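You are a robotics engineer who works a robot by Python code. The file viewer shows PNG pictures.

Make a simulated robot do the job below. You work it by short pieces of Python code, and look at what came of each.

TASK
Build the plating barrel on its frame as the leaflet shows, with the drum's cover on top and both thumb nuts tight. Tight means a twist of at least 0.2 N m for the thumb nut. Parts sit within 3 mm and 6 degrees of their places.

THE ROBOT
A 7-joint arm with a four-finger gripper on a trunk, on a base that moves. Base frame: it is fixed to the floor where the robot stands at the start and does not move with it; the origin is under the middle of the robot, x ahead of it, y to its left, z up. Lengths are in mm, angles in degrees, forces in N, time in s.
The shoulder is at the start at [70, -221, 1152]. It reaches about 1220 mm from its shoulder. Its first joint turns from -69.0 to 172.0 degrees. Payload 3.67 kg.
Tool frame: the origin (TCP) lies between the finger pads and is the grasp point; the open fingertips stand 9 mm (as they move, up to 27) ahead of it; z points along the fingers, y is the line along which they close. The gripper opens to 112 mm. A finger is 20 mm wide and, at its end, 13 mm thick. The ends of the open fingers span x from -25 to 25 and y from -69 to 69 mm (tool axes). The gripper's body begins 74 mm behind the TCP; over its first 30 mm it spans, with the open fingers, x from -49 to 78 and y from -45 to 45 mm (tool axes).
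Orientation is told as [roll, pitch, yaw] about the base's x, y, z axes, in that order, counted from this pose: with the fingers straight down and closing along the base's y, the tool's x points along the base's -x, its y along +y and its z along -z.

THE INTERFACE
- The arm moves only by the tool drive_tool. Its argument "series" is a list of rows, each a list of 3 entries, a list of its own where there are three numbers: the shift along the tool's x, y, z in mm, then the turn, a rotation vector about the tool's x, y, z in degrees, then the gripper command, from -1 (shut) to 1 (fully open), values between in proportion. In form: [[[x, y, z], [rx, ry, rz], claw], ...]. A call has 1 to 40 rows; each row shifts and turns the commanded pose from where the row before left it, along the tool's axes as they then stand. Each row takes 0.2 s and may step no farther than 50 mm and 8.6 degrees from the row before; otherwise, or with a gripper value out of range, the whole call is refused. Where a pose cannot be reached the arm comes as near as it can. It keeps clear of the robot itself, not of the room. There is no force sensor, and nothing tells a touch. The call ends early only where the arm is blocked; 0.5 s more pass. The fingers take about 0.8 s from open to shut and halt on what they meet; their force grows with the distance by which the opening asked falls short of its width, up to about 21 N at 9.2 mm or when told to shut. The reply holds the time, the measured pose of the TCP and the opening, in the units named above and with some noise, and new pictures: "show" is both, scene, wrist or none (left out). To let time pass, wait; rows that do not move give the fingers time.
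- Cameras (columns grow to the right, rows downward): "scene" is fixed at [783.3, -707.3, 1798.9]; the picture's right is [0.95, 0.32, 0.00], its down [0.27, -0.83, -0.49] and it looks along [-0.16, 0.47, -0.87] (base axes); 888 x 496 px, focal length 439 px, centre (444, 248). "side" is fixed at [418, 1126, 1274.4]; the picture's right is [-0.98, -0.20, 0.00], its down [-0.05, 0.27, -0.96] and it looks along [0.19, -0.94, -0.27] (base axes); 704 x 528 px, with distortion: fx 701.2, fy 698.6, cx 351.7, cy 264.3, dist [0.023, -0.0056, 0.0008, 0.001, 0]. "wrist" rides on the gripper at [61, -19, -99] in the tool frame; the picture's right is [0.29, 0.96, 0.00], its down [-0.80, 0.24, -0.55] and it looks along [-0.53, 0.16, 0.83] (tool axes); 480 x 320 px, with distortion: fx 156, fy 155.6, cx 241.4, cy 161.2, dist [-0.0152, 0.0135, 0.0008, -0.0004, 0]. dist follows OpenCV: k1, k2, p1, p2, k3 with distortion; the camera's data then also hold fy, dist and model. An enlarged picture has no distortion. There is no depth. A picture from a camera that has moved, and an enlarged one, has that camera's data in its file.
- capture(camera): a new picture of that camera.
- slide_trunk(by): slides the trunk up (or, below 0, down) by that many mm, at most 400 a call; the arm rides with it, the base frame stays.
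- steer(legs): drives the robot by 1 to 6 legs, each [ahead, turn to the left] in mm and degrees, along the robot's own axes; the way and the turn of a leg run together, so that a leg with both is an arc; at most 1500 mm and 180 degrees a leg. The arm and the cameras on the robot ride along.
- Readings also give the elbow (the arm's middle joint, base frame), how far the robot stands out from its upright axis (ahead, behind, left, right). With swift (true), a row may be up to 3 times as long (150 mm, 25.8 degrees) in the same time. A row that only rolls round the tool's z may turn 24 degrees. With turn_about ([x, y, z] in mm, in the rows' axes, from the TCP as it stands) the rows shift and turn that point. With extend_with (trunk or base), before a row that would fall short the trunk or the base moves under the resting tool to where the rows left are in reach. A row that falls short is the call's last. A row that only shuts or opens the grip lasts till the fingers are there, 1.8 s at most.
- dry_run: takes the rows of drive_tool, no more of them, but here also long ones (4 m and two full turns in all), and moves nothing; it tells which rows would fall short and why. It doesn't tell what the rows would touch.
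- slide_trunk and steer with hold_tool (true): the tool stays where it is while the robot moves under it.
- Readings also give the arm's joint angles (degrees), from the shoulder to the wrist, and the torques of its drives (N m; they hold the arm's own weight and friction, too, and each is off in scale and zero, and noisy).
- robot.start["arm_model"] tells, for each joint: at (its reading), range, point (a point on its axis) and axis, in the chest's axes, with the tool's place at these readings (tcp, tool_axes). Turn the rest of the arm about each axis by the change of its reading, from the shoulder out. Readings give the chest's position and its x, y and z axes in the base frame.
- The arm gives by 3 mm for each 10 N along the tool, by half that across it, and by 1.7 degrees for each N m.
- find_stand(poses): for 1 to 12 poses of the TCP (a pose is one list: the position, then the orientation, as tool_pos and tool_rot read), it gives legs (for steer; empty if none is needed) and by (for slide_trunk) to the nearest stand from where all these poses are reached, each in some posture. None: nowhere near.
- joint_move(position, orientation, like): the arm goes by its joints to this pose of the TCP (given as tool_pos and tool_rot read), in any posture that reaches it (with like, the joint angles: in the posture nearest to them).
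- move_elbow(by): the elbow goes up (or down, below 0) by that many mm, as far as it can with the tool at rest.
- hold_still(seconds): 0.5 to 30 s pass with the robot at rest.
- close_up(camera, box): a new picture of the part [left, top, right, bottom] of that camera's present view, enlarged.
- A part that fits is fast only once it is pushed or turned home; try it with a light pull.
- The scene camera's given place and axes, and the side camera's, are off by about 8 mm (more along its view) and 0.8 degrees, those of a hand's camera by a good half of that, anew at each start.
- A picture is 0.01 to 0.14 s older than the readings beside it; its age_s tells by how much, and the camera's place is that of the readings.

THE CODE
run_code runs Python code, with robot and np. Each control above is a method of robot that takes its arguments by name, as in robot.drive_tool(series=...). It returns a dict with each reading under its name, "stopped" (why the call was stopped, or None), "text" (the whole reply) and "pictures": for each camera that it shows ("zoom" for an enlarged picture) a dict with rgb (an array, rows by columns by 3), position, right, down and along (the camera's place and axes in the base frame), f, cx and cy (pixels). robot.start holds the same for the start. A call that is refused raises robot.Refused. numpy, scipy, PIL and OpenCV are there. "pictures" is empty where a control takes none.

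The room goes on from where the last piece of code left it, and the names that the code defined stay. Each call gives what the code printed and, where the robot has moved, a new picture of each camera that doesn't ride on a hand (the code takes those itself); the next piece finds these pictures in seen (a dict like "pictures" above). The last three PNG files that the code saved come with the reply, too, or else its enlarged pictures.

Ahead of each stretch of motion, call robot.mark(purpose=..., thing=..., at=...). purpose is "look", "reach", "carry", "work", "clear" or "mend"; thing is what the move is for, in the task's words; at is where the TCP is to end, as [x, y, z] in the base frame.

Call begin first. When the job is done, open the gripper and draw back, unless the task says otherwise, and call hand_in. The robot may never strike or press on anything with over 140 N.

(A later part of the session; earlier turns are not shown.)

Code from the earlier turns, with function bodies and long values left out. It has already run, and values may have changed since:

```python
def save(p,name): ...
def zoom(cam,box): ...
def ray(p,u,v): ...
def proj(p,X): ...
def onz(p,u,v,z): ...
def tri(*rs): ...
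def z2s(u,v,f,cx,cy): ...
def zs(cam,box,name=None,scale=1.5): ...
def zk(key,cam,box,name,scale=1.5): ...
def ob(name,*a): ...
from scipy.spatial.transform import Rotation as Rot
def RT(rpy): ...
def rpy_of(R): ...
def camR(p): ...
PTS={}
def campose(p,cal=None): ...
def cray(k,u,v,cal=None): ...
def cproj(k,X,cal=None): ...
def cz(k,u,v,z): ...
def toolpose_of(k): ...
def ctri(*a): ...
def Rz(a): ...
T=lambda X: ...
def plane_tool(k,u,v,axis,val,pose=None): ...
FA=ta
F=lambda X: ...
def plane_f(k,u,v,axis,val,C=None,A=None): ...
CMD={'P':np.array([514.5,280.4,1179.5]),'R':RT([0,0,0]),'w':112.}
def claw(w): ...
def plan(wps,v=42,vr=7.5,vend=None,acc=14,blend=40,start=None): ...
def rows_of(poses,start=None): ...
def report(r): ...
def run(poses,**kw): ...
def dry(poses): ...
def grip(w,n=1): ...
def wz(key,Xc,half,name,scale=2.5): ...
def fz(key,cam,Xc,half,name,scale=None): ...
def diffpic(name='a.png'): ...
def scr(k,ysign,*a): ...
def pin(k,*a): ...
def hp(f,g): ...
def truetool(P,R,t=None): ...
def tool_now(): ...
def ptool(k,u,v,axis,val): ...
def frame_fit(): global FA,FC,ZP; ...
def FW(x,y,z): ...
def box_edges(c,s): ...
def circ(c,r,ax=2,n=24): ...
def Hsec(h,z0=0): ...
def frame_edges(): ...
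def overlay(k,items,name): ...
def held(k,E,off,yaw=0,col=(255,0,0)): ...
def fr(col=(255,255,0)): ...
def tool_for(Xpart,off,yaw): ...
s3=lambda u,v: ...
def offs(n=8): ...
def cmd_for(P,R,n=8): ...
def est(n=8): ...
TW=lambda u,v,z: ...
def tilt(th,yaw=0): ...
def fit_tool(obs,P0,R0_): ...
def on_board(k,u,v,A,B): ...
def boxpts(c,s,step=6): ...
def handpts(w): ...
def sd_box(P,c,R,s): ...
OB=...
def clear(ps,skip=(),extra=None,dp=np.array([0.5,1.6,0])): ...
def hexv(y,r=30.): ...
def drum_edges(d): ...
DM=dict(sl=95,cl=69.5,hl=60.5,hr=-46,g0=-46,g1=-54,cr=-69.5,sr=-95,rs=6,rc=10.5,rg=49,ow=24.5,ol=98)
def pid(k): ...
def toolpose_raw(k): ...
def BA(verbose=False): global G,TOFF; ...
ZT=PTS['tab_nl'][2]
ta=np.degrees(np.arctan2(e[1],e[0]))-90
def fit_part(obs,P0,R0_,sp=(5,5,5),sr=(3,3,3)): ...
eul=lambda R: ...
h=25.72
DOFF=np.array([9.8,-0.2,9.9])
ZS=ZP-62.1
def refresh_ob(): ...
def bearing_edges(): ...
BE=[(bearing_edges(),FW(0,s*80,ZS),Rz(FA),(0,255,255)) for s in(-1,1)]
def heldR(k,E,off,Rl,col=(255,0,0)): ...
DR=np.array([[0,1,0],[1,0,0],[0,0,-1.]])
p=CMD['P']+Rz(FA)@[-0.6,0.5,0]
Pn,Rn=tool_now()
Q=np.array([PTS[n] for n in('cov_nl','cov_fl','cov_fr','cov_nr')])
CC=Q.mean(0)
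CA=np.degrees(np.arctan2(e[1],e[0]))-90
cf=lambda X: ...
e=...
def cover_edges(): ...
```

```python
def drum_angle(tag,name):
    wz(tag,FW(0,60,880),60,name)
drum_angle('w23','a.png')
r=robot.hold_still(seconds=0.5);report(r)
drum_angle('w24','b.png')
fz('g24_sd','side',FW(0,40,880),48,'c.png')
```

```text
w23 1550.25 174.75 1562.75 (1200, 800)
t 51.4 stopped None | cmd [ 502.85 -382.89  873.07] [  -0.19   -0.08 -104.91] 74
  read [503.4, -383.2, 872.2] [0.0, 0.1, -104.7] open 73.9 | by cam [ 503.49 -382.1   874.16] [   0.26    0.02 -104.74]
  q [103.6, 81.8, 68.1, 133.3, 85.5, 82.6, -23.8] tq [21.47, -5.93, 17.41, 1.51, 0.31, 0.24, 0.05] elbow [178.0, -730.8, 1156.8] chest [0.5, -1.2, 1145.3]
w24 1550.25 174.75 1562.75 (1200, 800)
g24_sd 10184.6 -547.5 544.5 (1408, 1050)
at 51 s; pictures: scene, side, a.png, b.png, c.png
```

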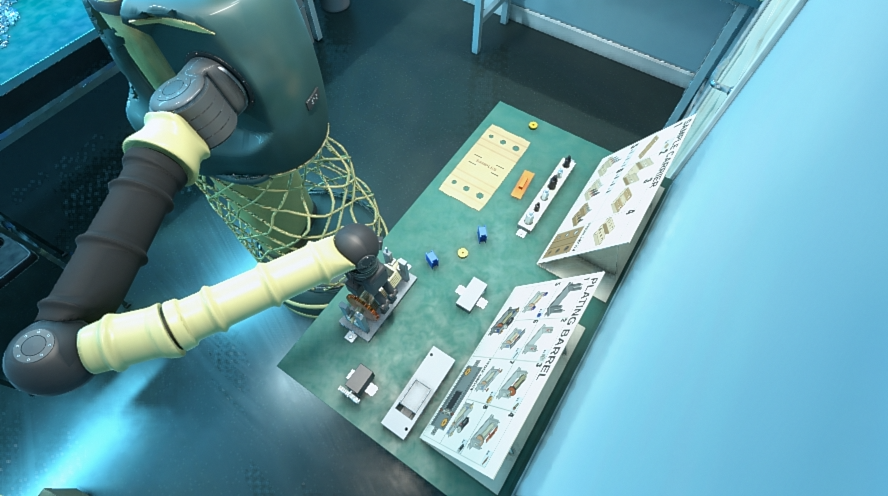

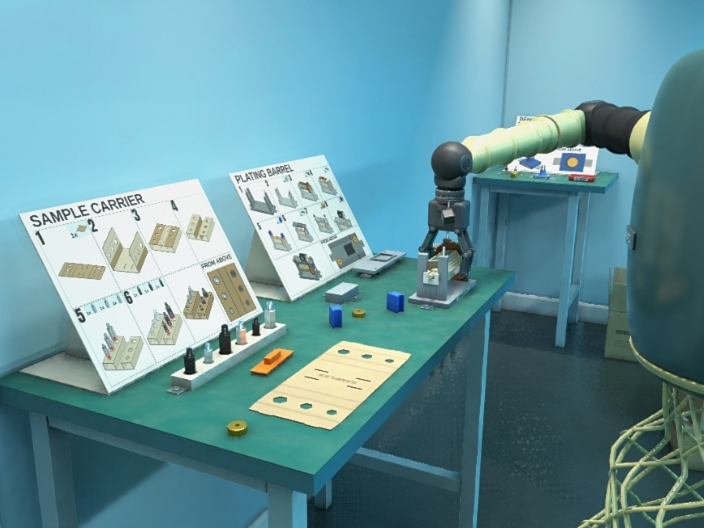

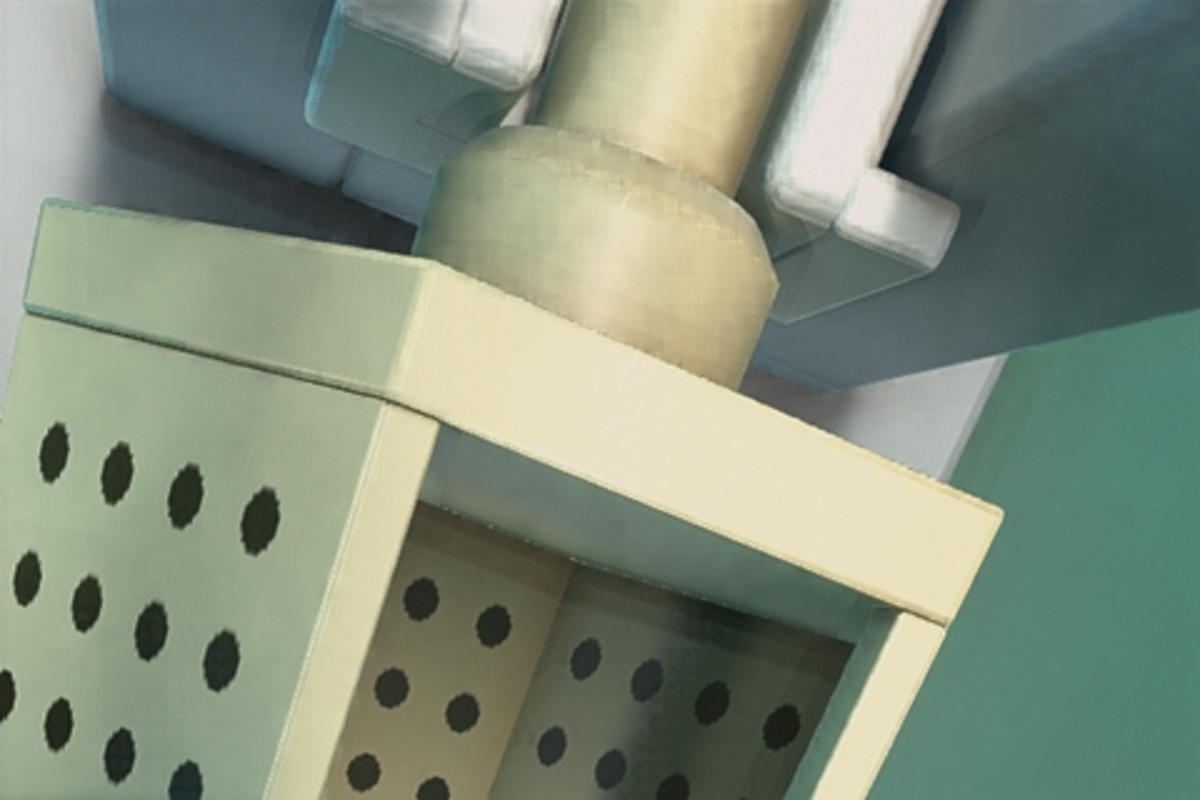

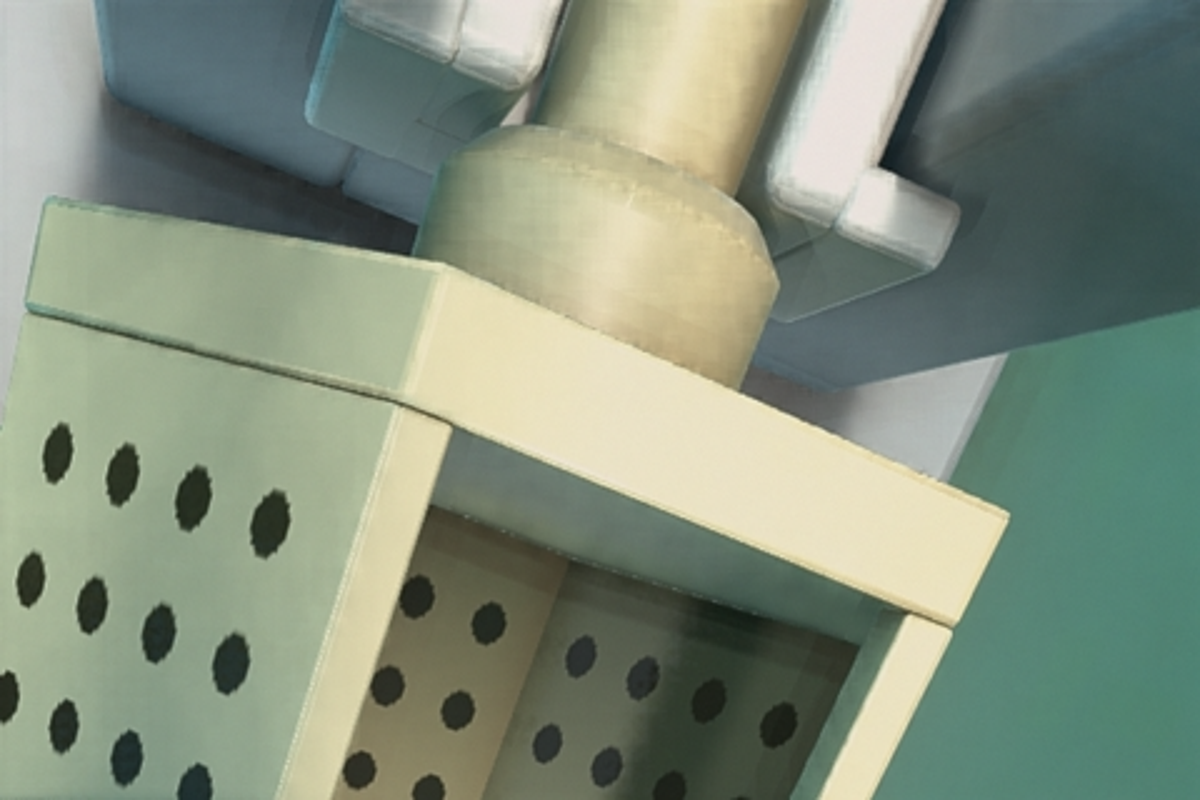

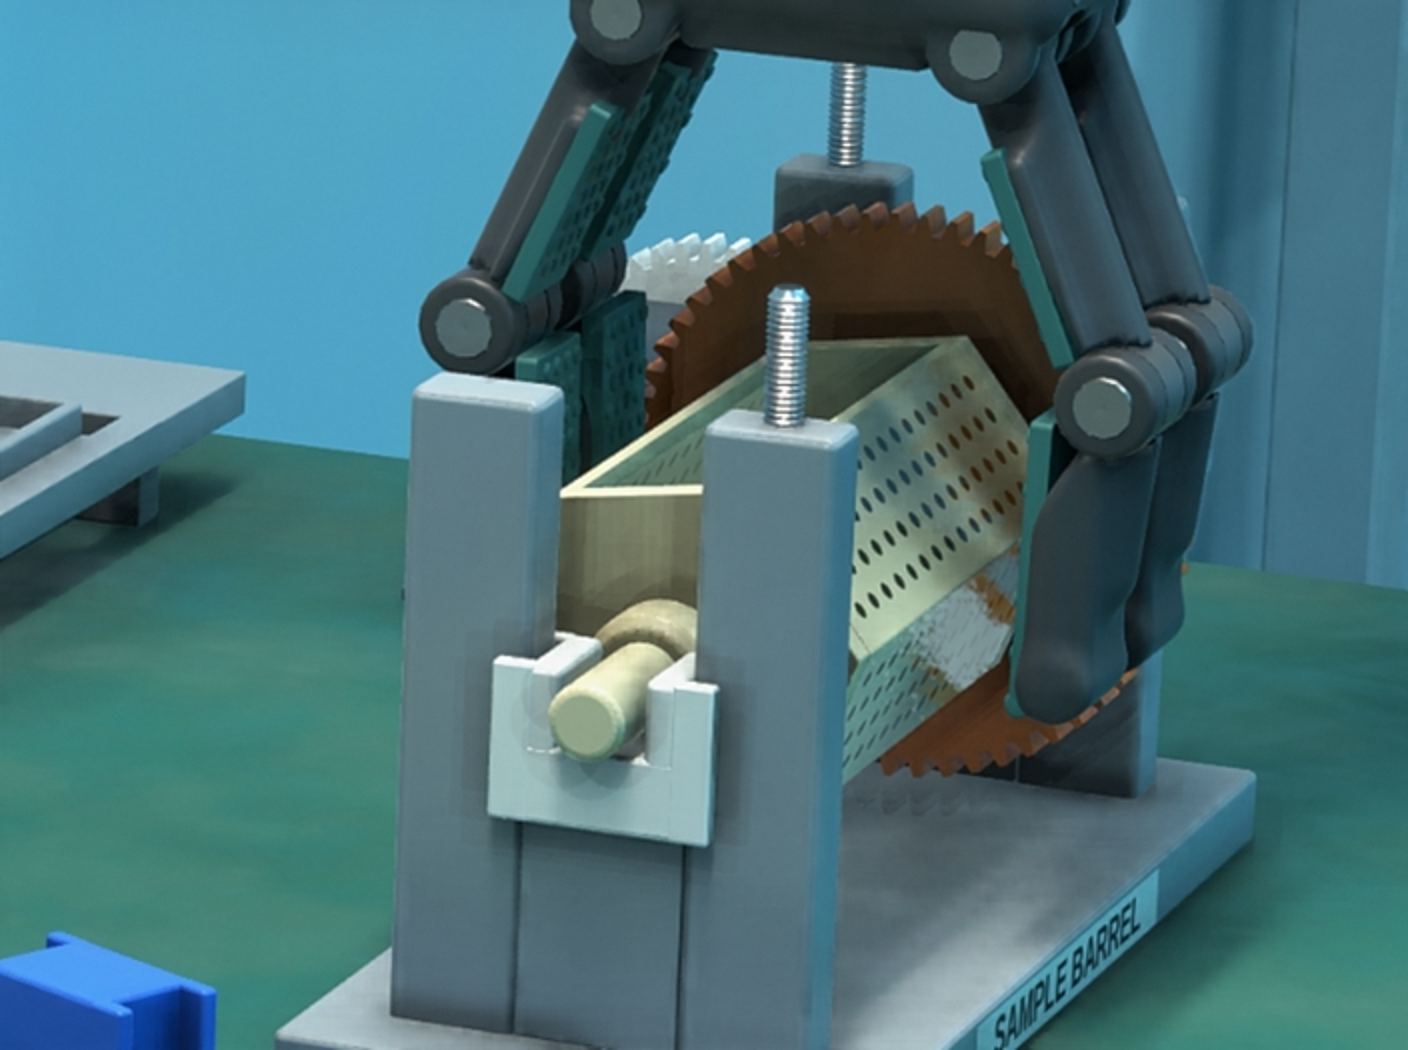

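```python
def drum_fit(obs):
    P,R=fit_part(obs,FW(0,0,863.5),Rz(FA),sp=(2,2,.5),sr=(.15,20,.4));print('drum',F(P),eul(Rz(-FA)@R));return P,R
drum_fit([((-29.7,60.5,0),'w23',45,199),((-14.85,60.5,h),'w23',428,260),((14.85,60.5,h),'w23',1004,513),((0,95,0),'g23_sd',587,722)])
drum_fit([((-29.7,60.5,0),'w24',48,197),((-14.85,60.5,h),'w24',442,264),((14.85,60.5,h),'w24',1010,516),((0,95,0),'g24_sd',586,722)])
r=robot.hold_still(seconds=1.0);report(r)
drum_angle('w25','b.png')
```

```text
fit res [0.2  0.19 0.39 0.01]
drum [ -0.3    0.51 864.17] [0.06 7.79 0.1 ]
fit res [0.21 0.16 0.37 0.02]
drum [ -0.18   0.46 864.13] [0.06 8.75 0.08]
t 52.4 stopped None | cmd [ 502.85 -382.89  873.07] [  -0.19   -0.08 -104.91] 74
  read [503.4, -383.2, 872.2] [0.0, 0.1, -104.7] open 73.9 | by cam [ 503.49 -382.1   874.16] [   0.26    0.02 -104.74]
  q [103.6, 81.8, 68.1, 133.3, 85.5, 82.6, -23.8] tq [21.31, -6.17, 17.23, 1.5, 0.36, 0.2, -0.01] elbow [178.0, -730.8, 1156.8] chest [0.5, -1.2, 1145.3]
w25 1550.25 174.75 1562.75 (1200, 800)
at 52 s; pictures: scene, side, b.png
```

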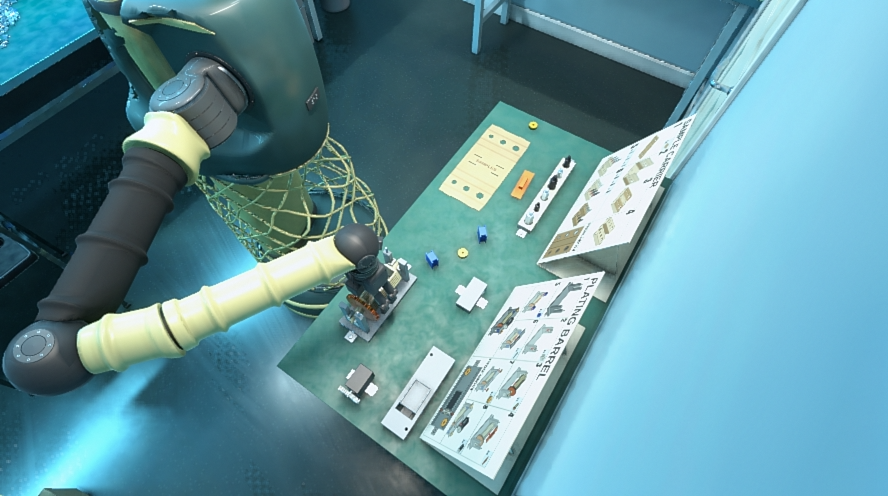

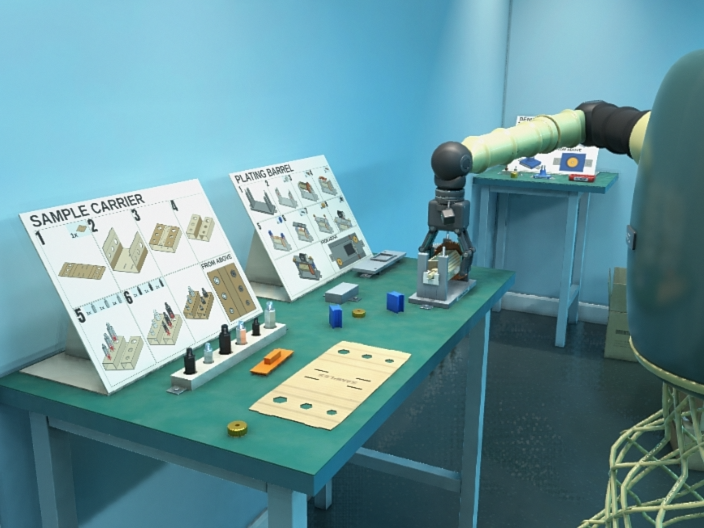

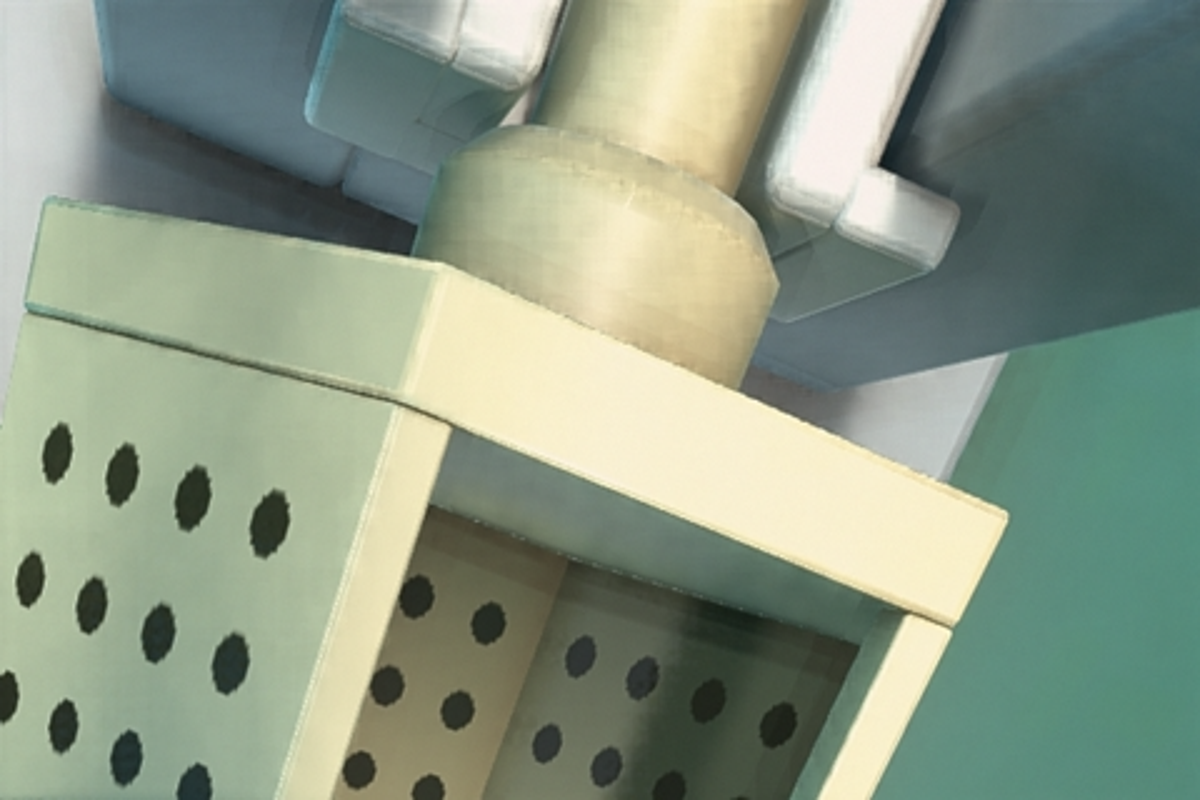

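```python
for n in ('p1L','p2L','p1R','p2R'): OB.pop(n)
OB['drumF']=(FW(0,7.5,863.8),Rz(FA),(60,106,54));OB['gearF']=(FW(0,-50,863.8),Rz(FA),(93,9,93))
OB['rack']=(TW(787,287,ZT+35),Rz(ta),(42,280,70));OB['cover']=(CC+[0,0,-3.6],Rz(CA),(30,102,7.2));OB['handle']=(CC+[0,0,6],Rz(CA),(11.6,40,12))
pg,Rg=cmd_for([CC[0],CC[1],834.2],[0,0,CA-90],n=7);p0=CMD['P'].copy()
ps=plan([(p0+[0,0,105],None,74),(pg+[-10,-20,95],Rg,30),(pg+[0,0,35],Rg,28),(pg,Rg,28,14)],blend=32)
clear(ps,dp=offs(7)[0]);dry(ps)
robot.mark(purpose='reach',thing='cover',at=pg.round().tolist())
r=run(ps)
Pn,Rn=tool_now();print(Pn,rpy_of(Rn))
z=zk('w26','wrist',[130,40,370,240],'a.png',2.5)
def cover_edges(): return box_edges((0,0,-1.2),(29.8,101.9,2.4))+box_edges((0,0,6),(11.8,40,12))+box_edges((0,0,-4.8),(23,92,4.8))
overlay('w26',[(cover_edges(),CC,Rz(CA),(255,0,0))],'a.png')
fz('g26_sd','side',Pn+[0,0,-15],50,'b.png')
```

```text
clear {'table': (9.2, 20), 'rack': (18.2, 20), 'studL': (19.0, 5), 'drumF': (6.7, 0), 'gearF': (10.2, 0), 'cover': (1.8, 20), 'handle': (8.0, 20)}
21 rows; every row is in reach
t 56.9 stopped None | cmd [757.66  85.93 833.22] [  -0.4    -0.02 -100.02] 28.0
  read [757.6, 86.7, 834.1] [-0.5, -0.1, -100.2] open 27.8 | by cam [758.09  86.84 833.91] [  -0.4    -0.22 -100.17]
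  q [92.3, 17.6, 76.2, 89.6, 92.9, 77.2, -8.5] tq [49.94, 2.06, 18.21, -0.62, 0.29, 0.38, 0.05] elbow [574.3, -345.4, 1163.9] chest [-0.3, -1.1, 1151.8]
[757.41  86.93 833.9 ] [  -0.39   -0.27 -100.18]
w26 619.5 565.75 486.0 (1200, 800)
g26_sd 9790.0 1816.7 -723.9 (1408, 1050)
at 57 s; pictures: scene, side, a.png, b.png
```

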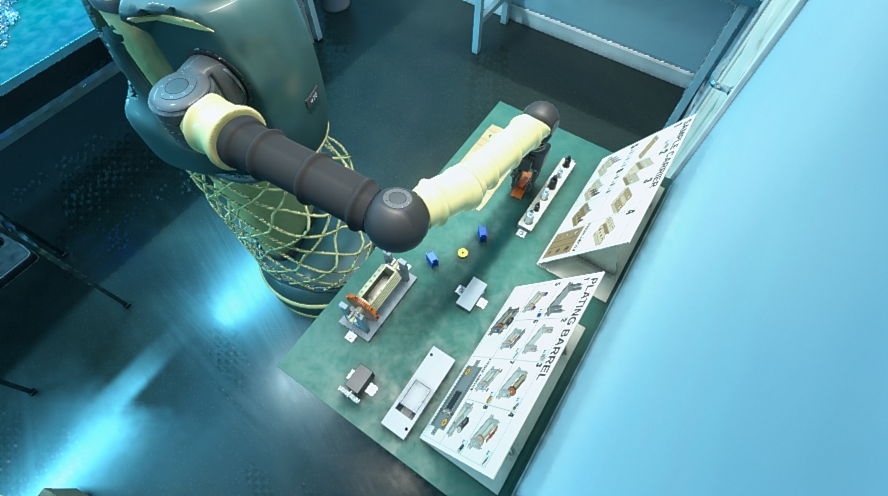

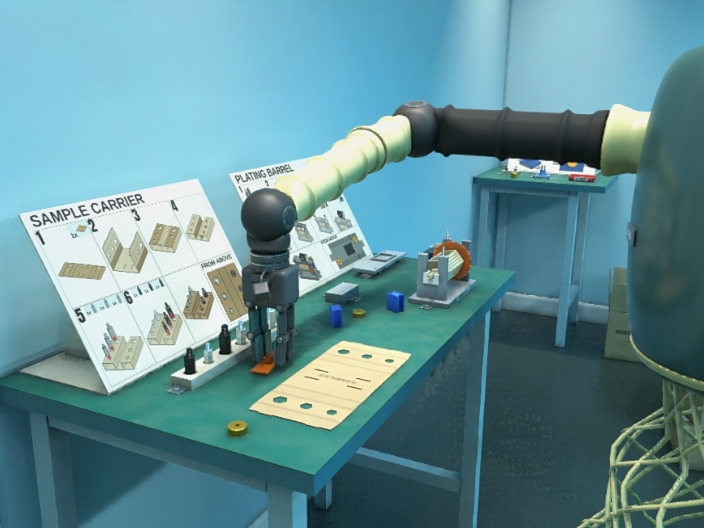

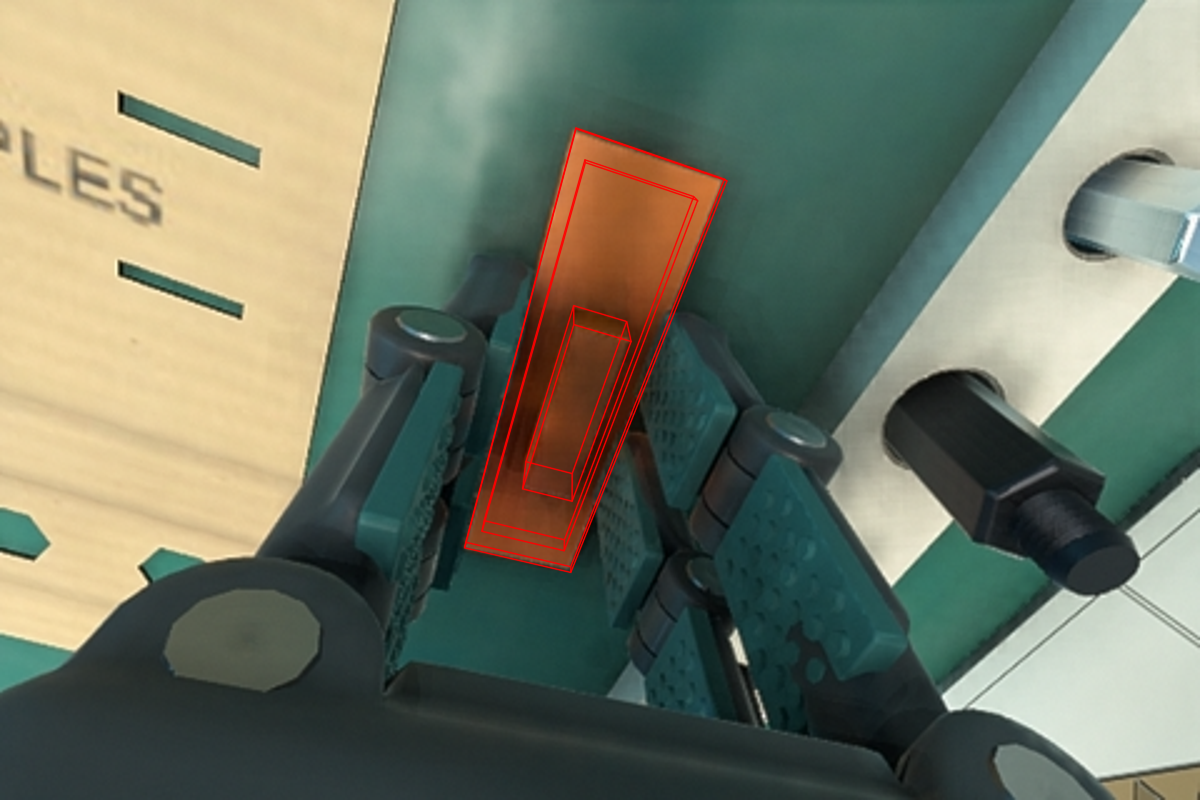

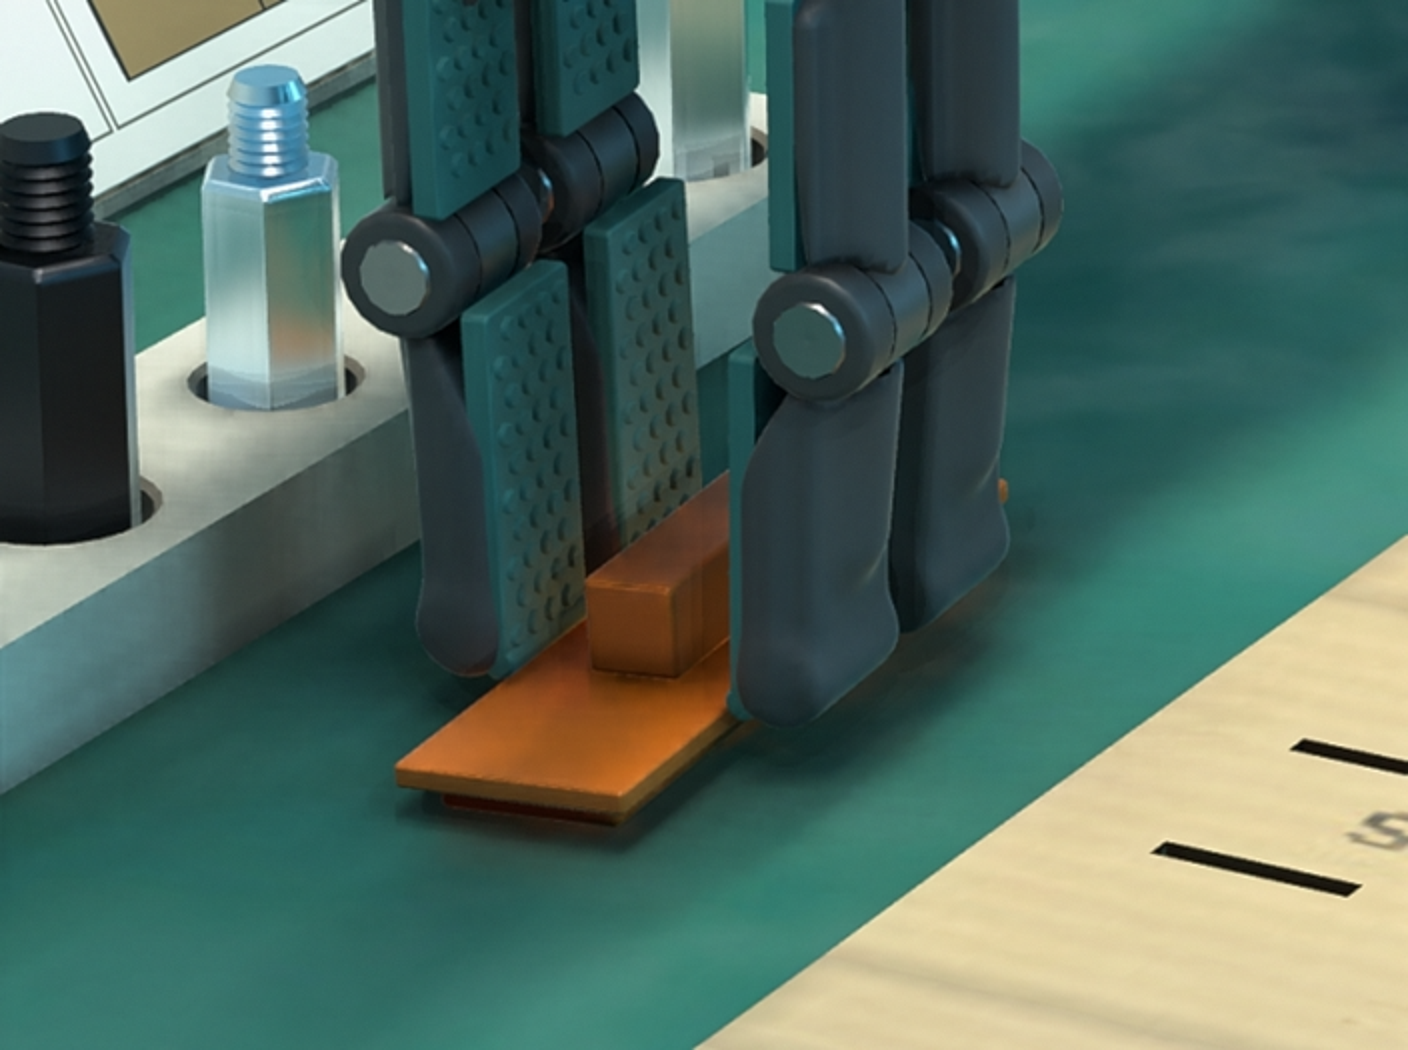

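```python
r=run(grip(3))
Pn,Rn=tool_now()
z=zk('w27','wrist',[190,60,310,200],'a.png',2.5)
fz('g27_sd','side',FW(0,40,880),48,'b.png')
fz('g27_sc','scene',FW(0,0,880),52,'c.png')
```

```text
t 57.7 stopped None | cmd [757.66  85.93 833.22] [  -0.4    -0.02 -100.02] 3
  read [758.9, 85.0, 833.0] [-0.4, 0.1, -100.1] open 12.1 | by cam [757.92  87.82 834.7 ] [  -0.21    0.03 -100.15]
  q [92.3, 17.8, 76.2, 89.7, 92.7, 76.9, -8.5] tq [49.29, 1.28, 17.84, -1.03, 0.45, 0.45, 0.06] elbow [575.4, -347.2, 1161.4] chest [-0.4, -1.3, 1151.7]
w27 884.5 551.0 579.25 (1200, 800)
g27_sd 10184.6 -547.5 544.5 (1408, 1050)
g27_sc 5619.6 1550.0500000000002 -127.25 (1332, 744)
at 58 s; pictures: scene, side, a.png, b.png, c.png
```

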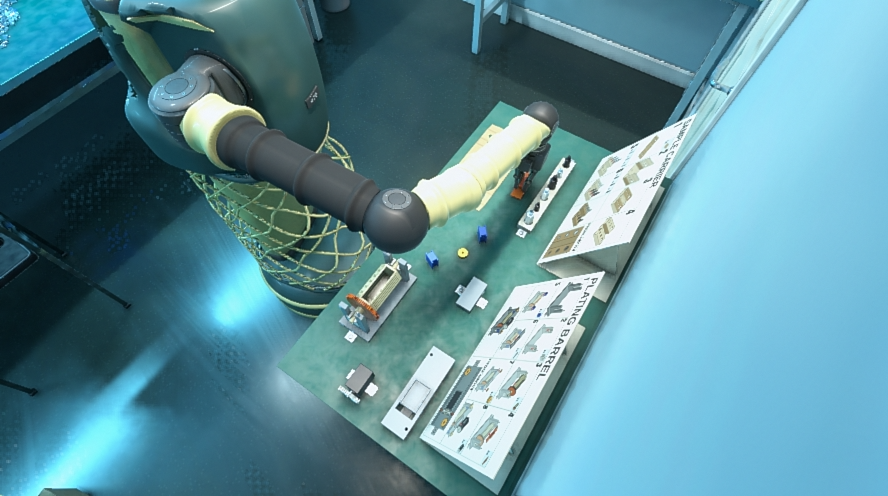

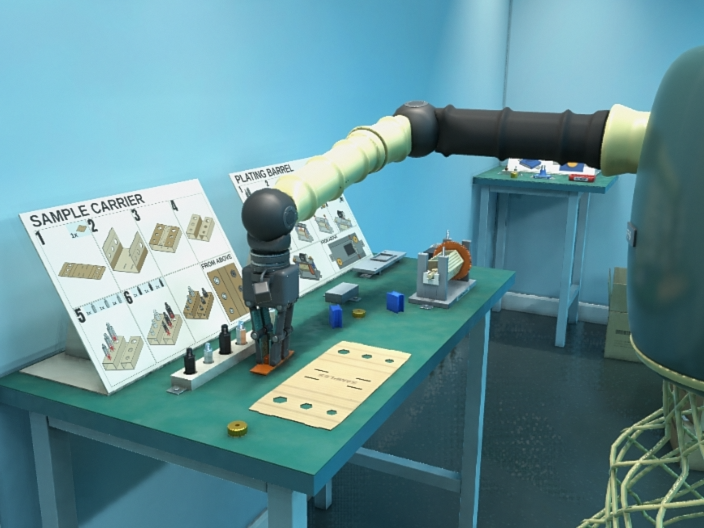

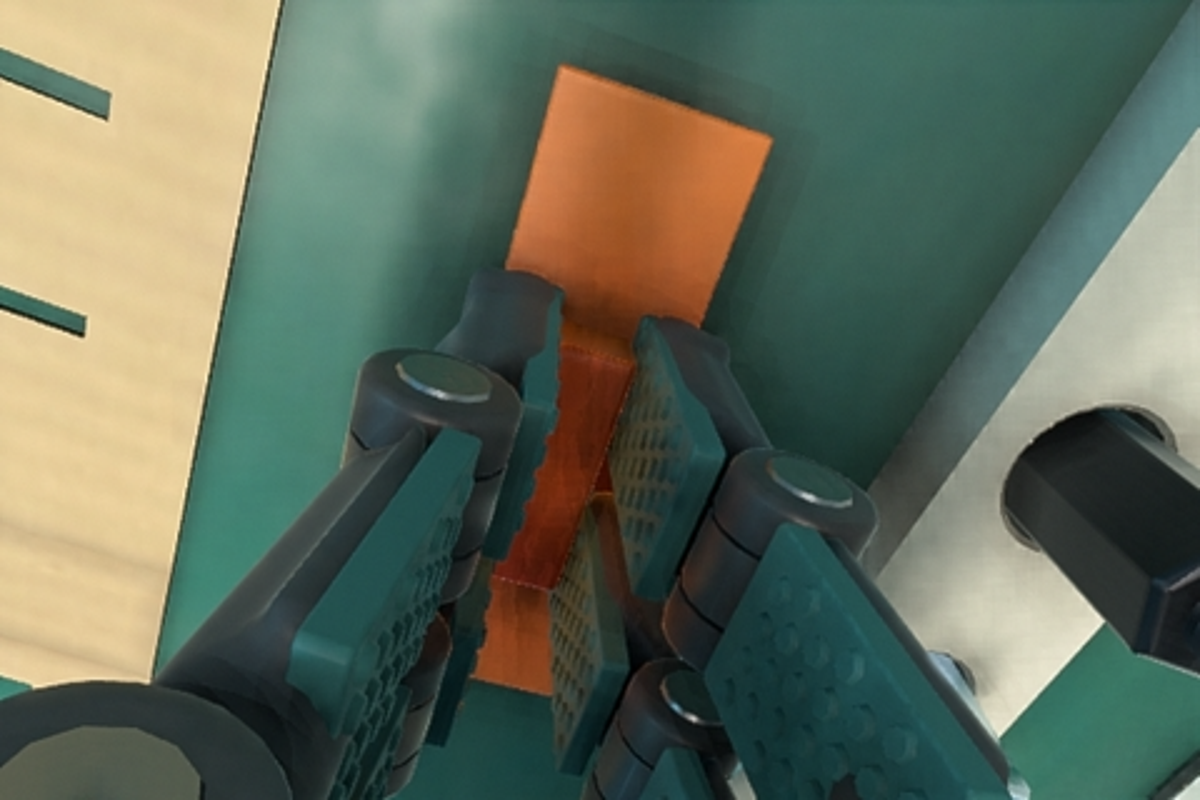

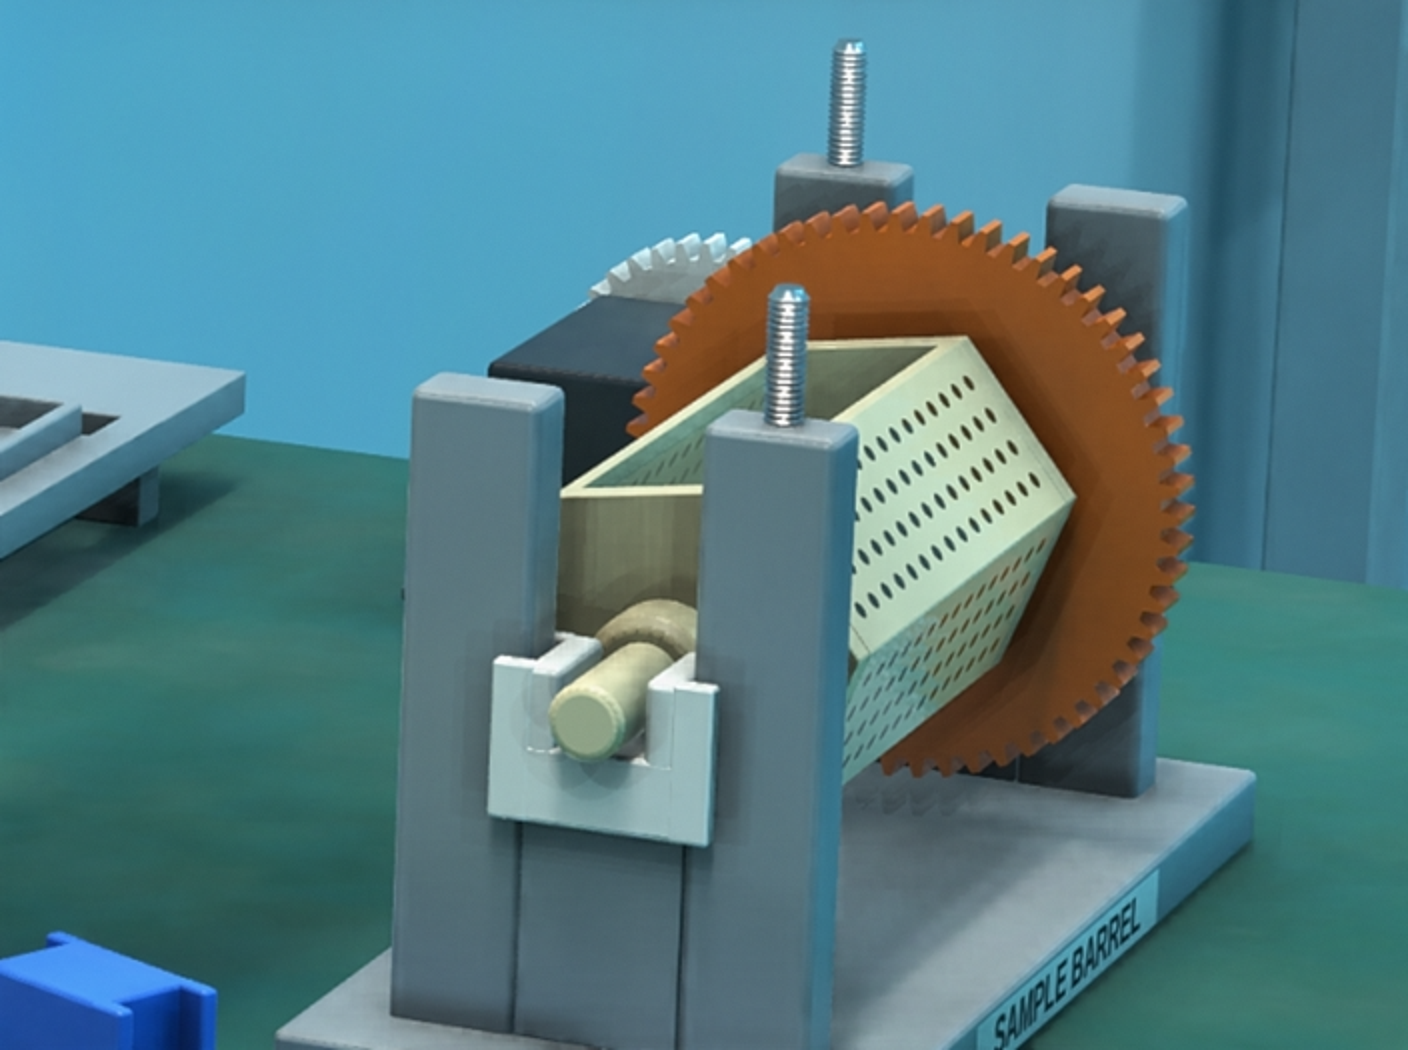

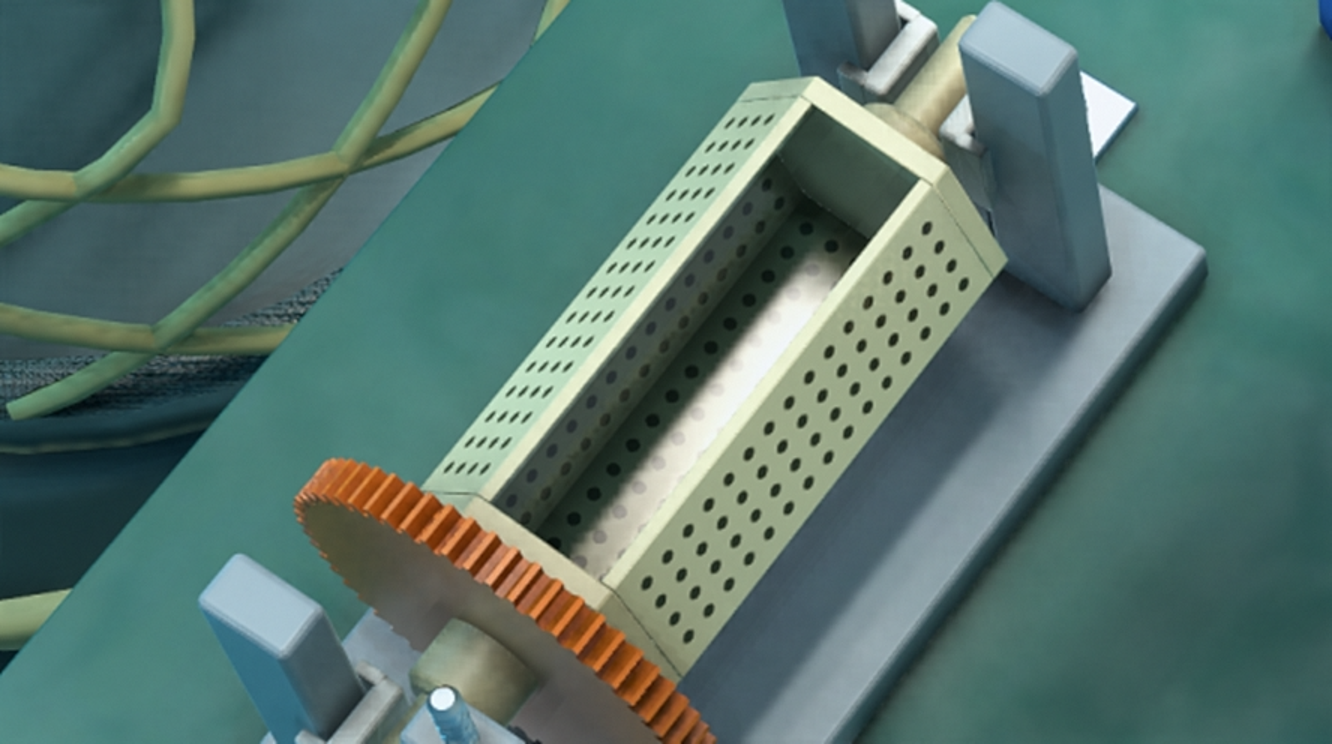

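```python
Pd,Rd=drum_fit([((-29.7,60.5,0),'g27_sc',750,85),((-14.85,60.5,h),'g27_sc',816,76),((14.85,60.5,h),'g27_sc',948,166),((29.7,60.5,0),'g27_sc',1007,260),((0,95,0),'g27_sd',586,722),((14.85,60.5,h),'g27_sd',560,494),((-14.85,-44,h),'g27_sd',967,336),((-29.7,-44,0),'g27_sd',1076,495)])
def on_local(k,u,v,P,R,axis,val):
    o,d=cray(k,u,v);o=R.T@(o-P);d=R.T@d;return o+d*(val-o[axis])/d[axis]
Q=np.array([on_local('g27_sc',u,v,Pd,Rd,2,h) for u,v in [(811,106),(920,179),(492,503),(601,581)]]);print(Q,Q.mean(0))
Qc=np.array([ptool('w27',u,v,2,27.5) for u,v in [(561,66),(774,138)]]);print(Qc,Qc.mean(0),np.linalg.norm(Qc[0]-Qc[1]),ptool('w27',510,686,2,27.5))
```

```text
fit res [0.2  0.21 0.44 0.22 0.1  0.77 0.17 0.18]
drum [  0.27  -0.39 864.09] [-0.04  8.43  0.21]
[[-11.97  55.39  25.72]
 [ 12.61  55.64  25.72]
 [-11.73 -38.77  25.72]
 [ 12.51 -38.98  25.72]] [ 0.35  8.32 25.72]
[[ 51.28 -14.93  27.5 ]
 [ 51.58  14.49  27.5 ]] [51.43 -0.22 27.5 ] 29.41592896032448 [-49.39   6.09  27.5 ]
at 58 s; pictures: none, as the robot has not moved
```

```python
COFF=np.array([0.5,-0.2,27.5]);OB.pop('cover');OB.pop('handle')
Rd=Rz(FA+0.1)@Rot.from_euler('y',8.6,degrees=True).as_matrix();Pd=FW(0.1,-0.2,864.1)
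def cover_tool(y,z,Rd_,Pd_=None):
    R=Rd_@DR.T;return (Pd if Pd_ is None else Pd_)+Rd_@np.array([0.2,y,z])-R@COFF,R
ph,Rh=cmd_for(*cover_tool(9.5,35.4,Rd),n=8);pa,_=cmd_for(*cover_tool(13,90,Rd),n=8);p0=CMD['P'].copy()
ps=plan([(p0+[-8,-15,125],None,None),(pa+[0,0,8],Rh,None),(ph,Rh,None,14)],blend=32)
cpts=np.vstack([boxpts((0,0,-3.6),(30,102,7.2),4)])@DR.T+COFF
OB['drumF']=(Pd+Rd@[0,8,0],Rd,(30,104,51.4));OB['gearF']=(FW(0,-48.5,863.8),Rz(FA),(93,8.5,93))
clear(ps,extra=(cpts,12),dp=offs(8)[0]);dry(ps)
robot.mark(purpose='carry',thing='cover',at=FW(0,8,919).round().tolist())
r=run(ps)
Pn,Rn=tool_now();print('cover in drum',Rd.T@(Pn+Rn@COFF-Pd),eul(Rd.T@Rn@DR))
DM.update(hr=-44,g0=-44,g1=-52.5,ol=94.4)
z=zk('w28','wrist',[190,50,310,170],'a.png',2.5)
fz('g28_sd','side',FW(0,30,895),45,'b.png')
fz('g28_sc','scene',FW(0,0,890),45,'c.png')
```

```text
clear {'table': (13.5, 0), 'rack': (26.7, 0), 'postsL': (13.1, 20), 'studL': (19.3, 20), 'drumF': (2.4, 21), 'gearF': (2.5, 21)}
22 rows; every row is in reach
t 62.5 stopped None | cmd [ 517.43 -368.16  925.23] [  -8.95   -0.01 -104.92] 3.0
  read [517.4, -369.3, 923.7] [-8.8, 0.0, -105.0] open 12.1 | by cam [ 519.49 -367.5   925.35] [  -8.57    0.02 -105.12]
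  q [102.4, 77.4, 75.4, 128.0, 98.5, 90.1, -24.9] tq [25.46, -4.65, 18.08, 0.19, 0.56, 0.37, -0.01] elbow [216.9, -722.2, 1173.5] chest [0.0, -1.3, 1150.1]
cover in drum [ 1.59  9.42 34.8 ] [ 0.01 -0.04 -0.27]
w28 1031.0 543.0 742.25 (1200, 800)
g28_sd 10788.8 -652.9 668.9 (1408, 1050)
g28_sc 6400.799999999999 1687.4499999999998 -174.8 (1332, 744)
at 63 s; pictures: scene, side, a.png, b.png, c.png
```

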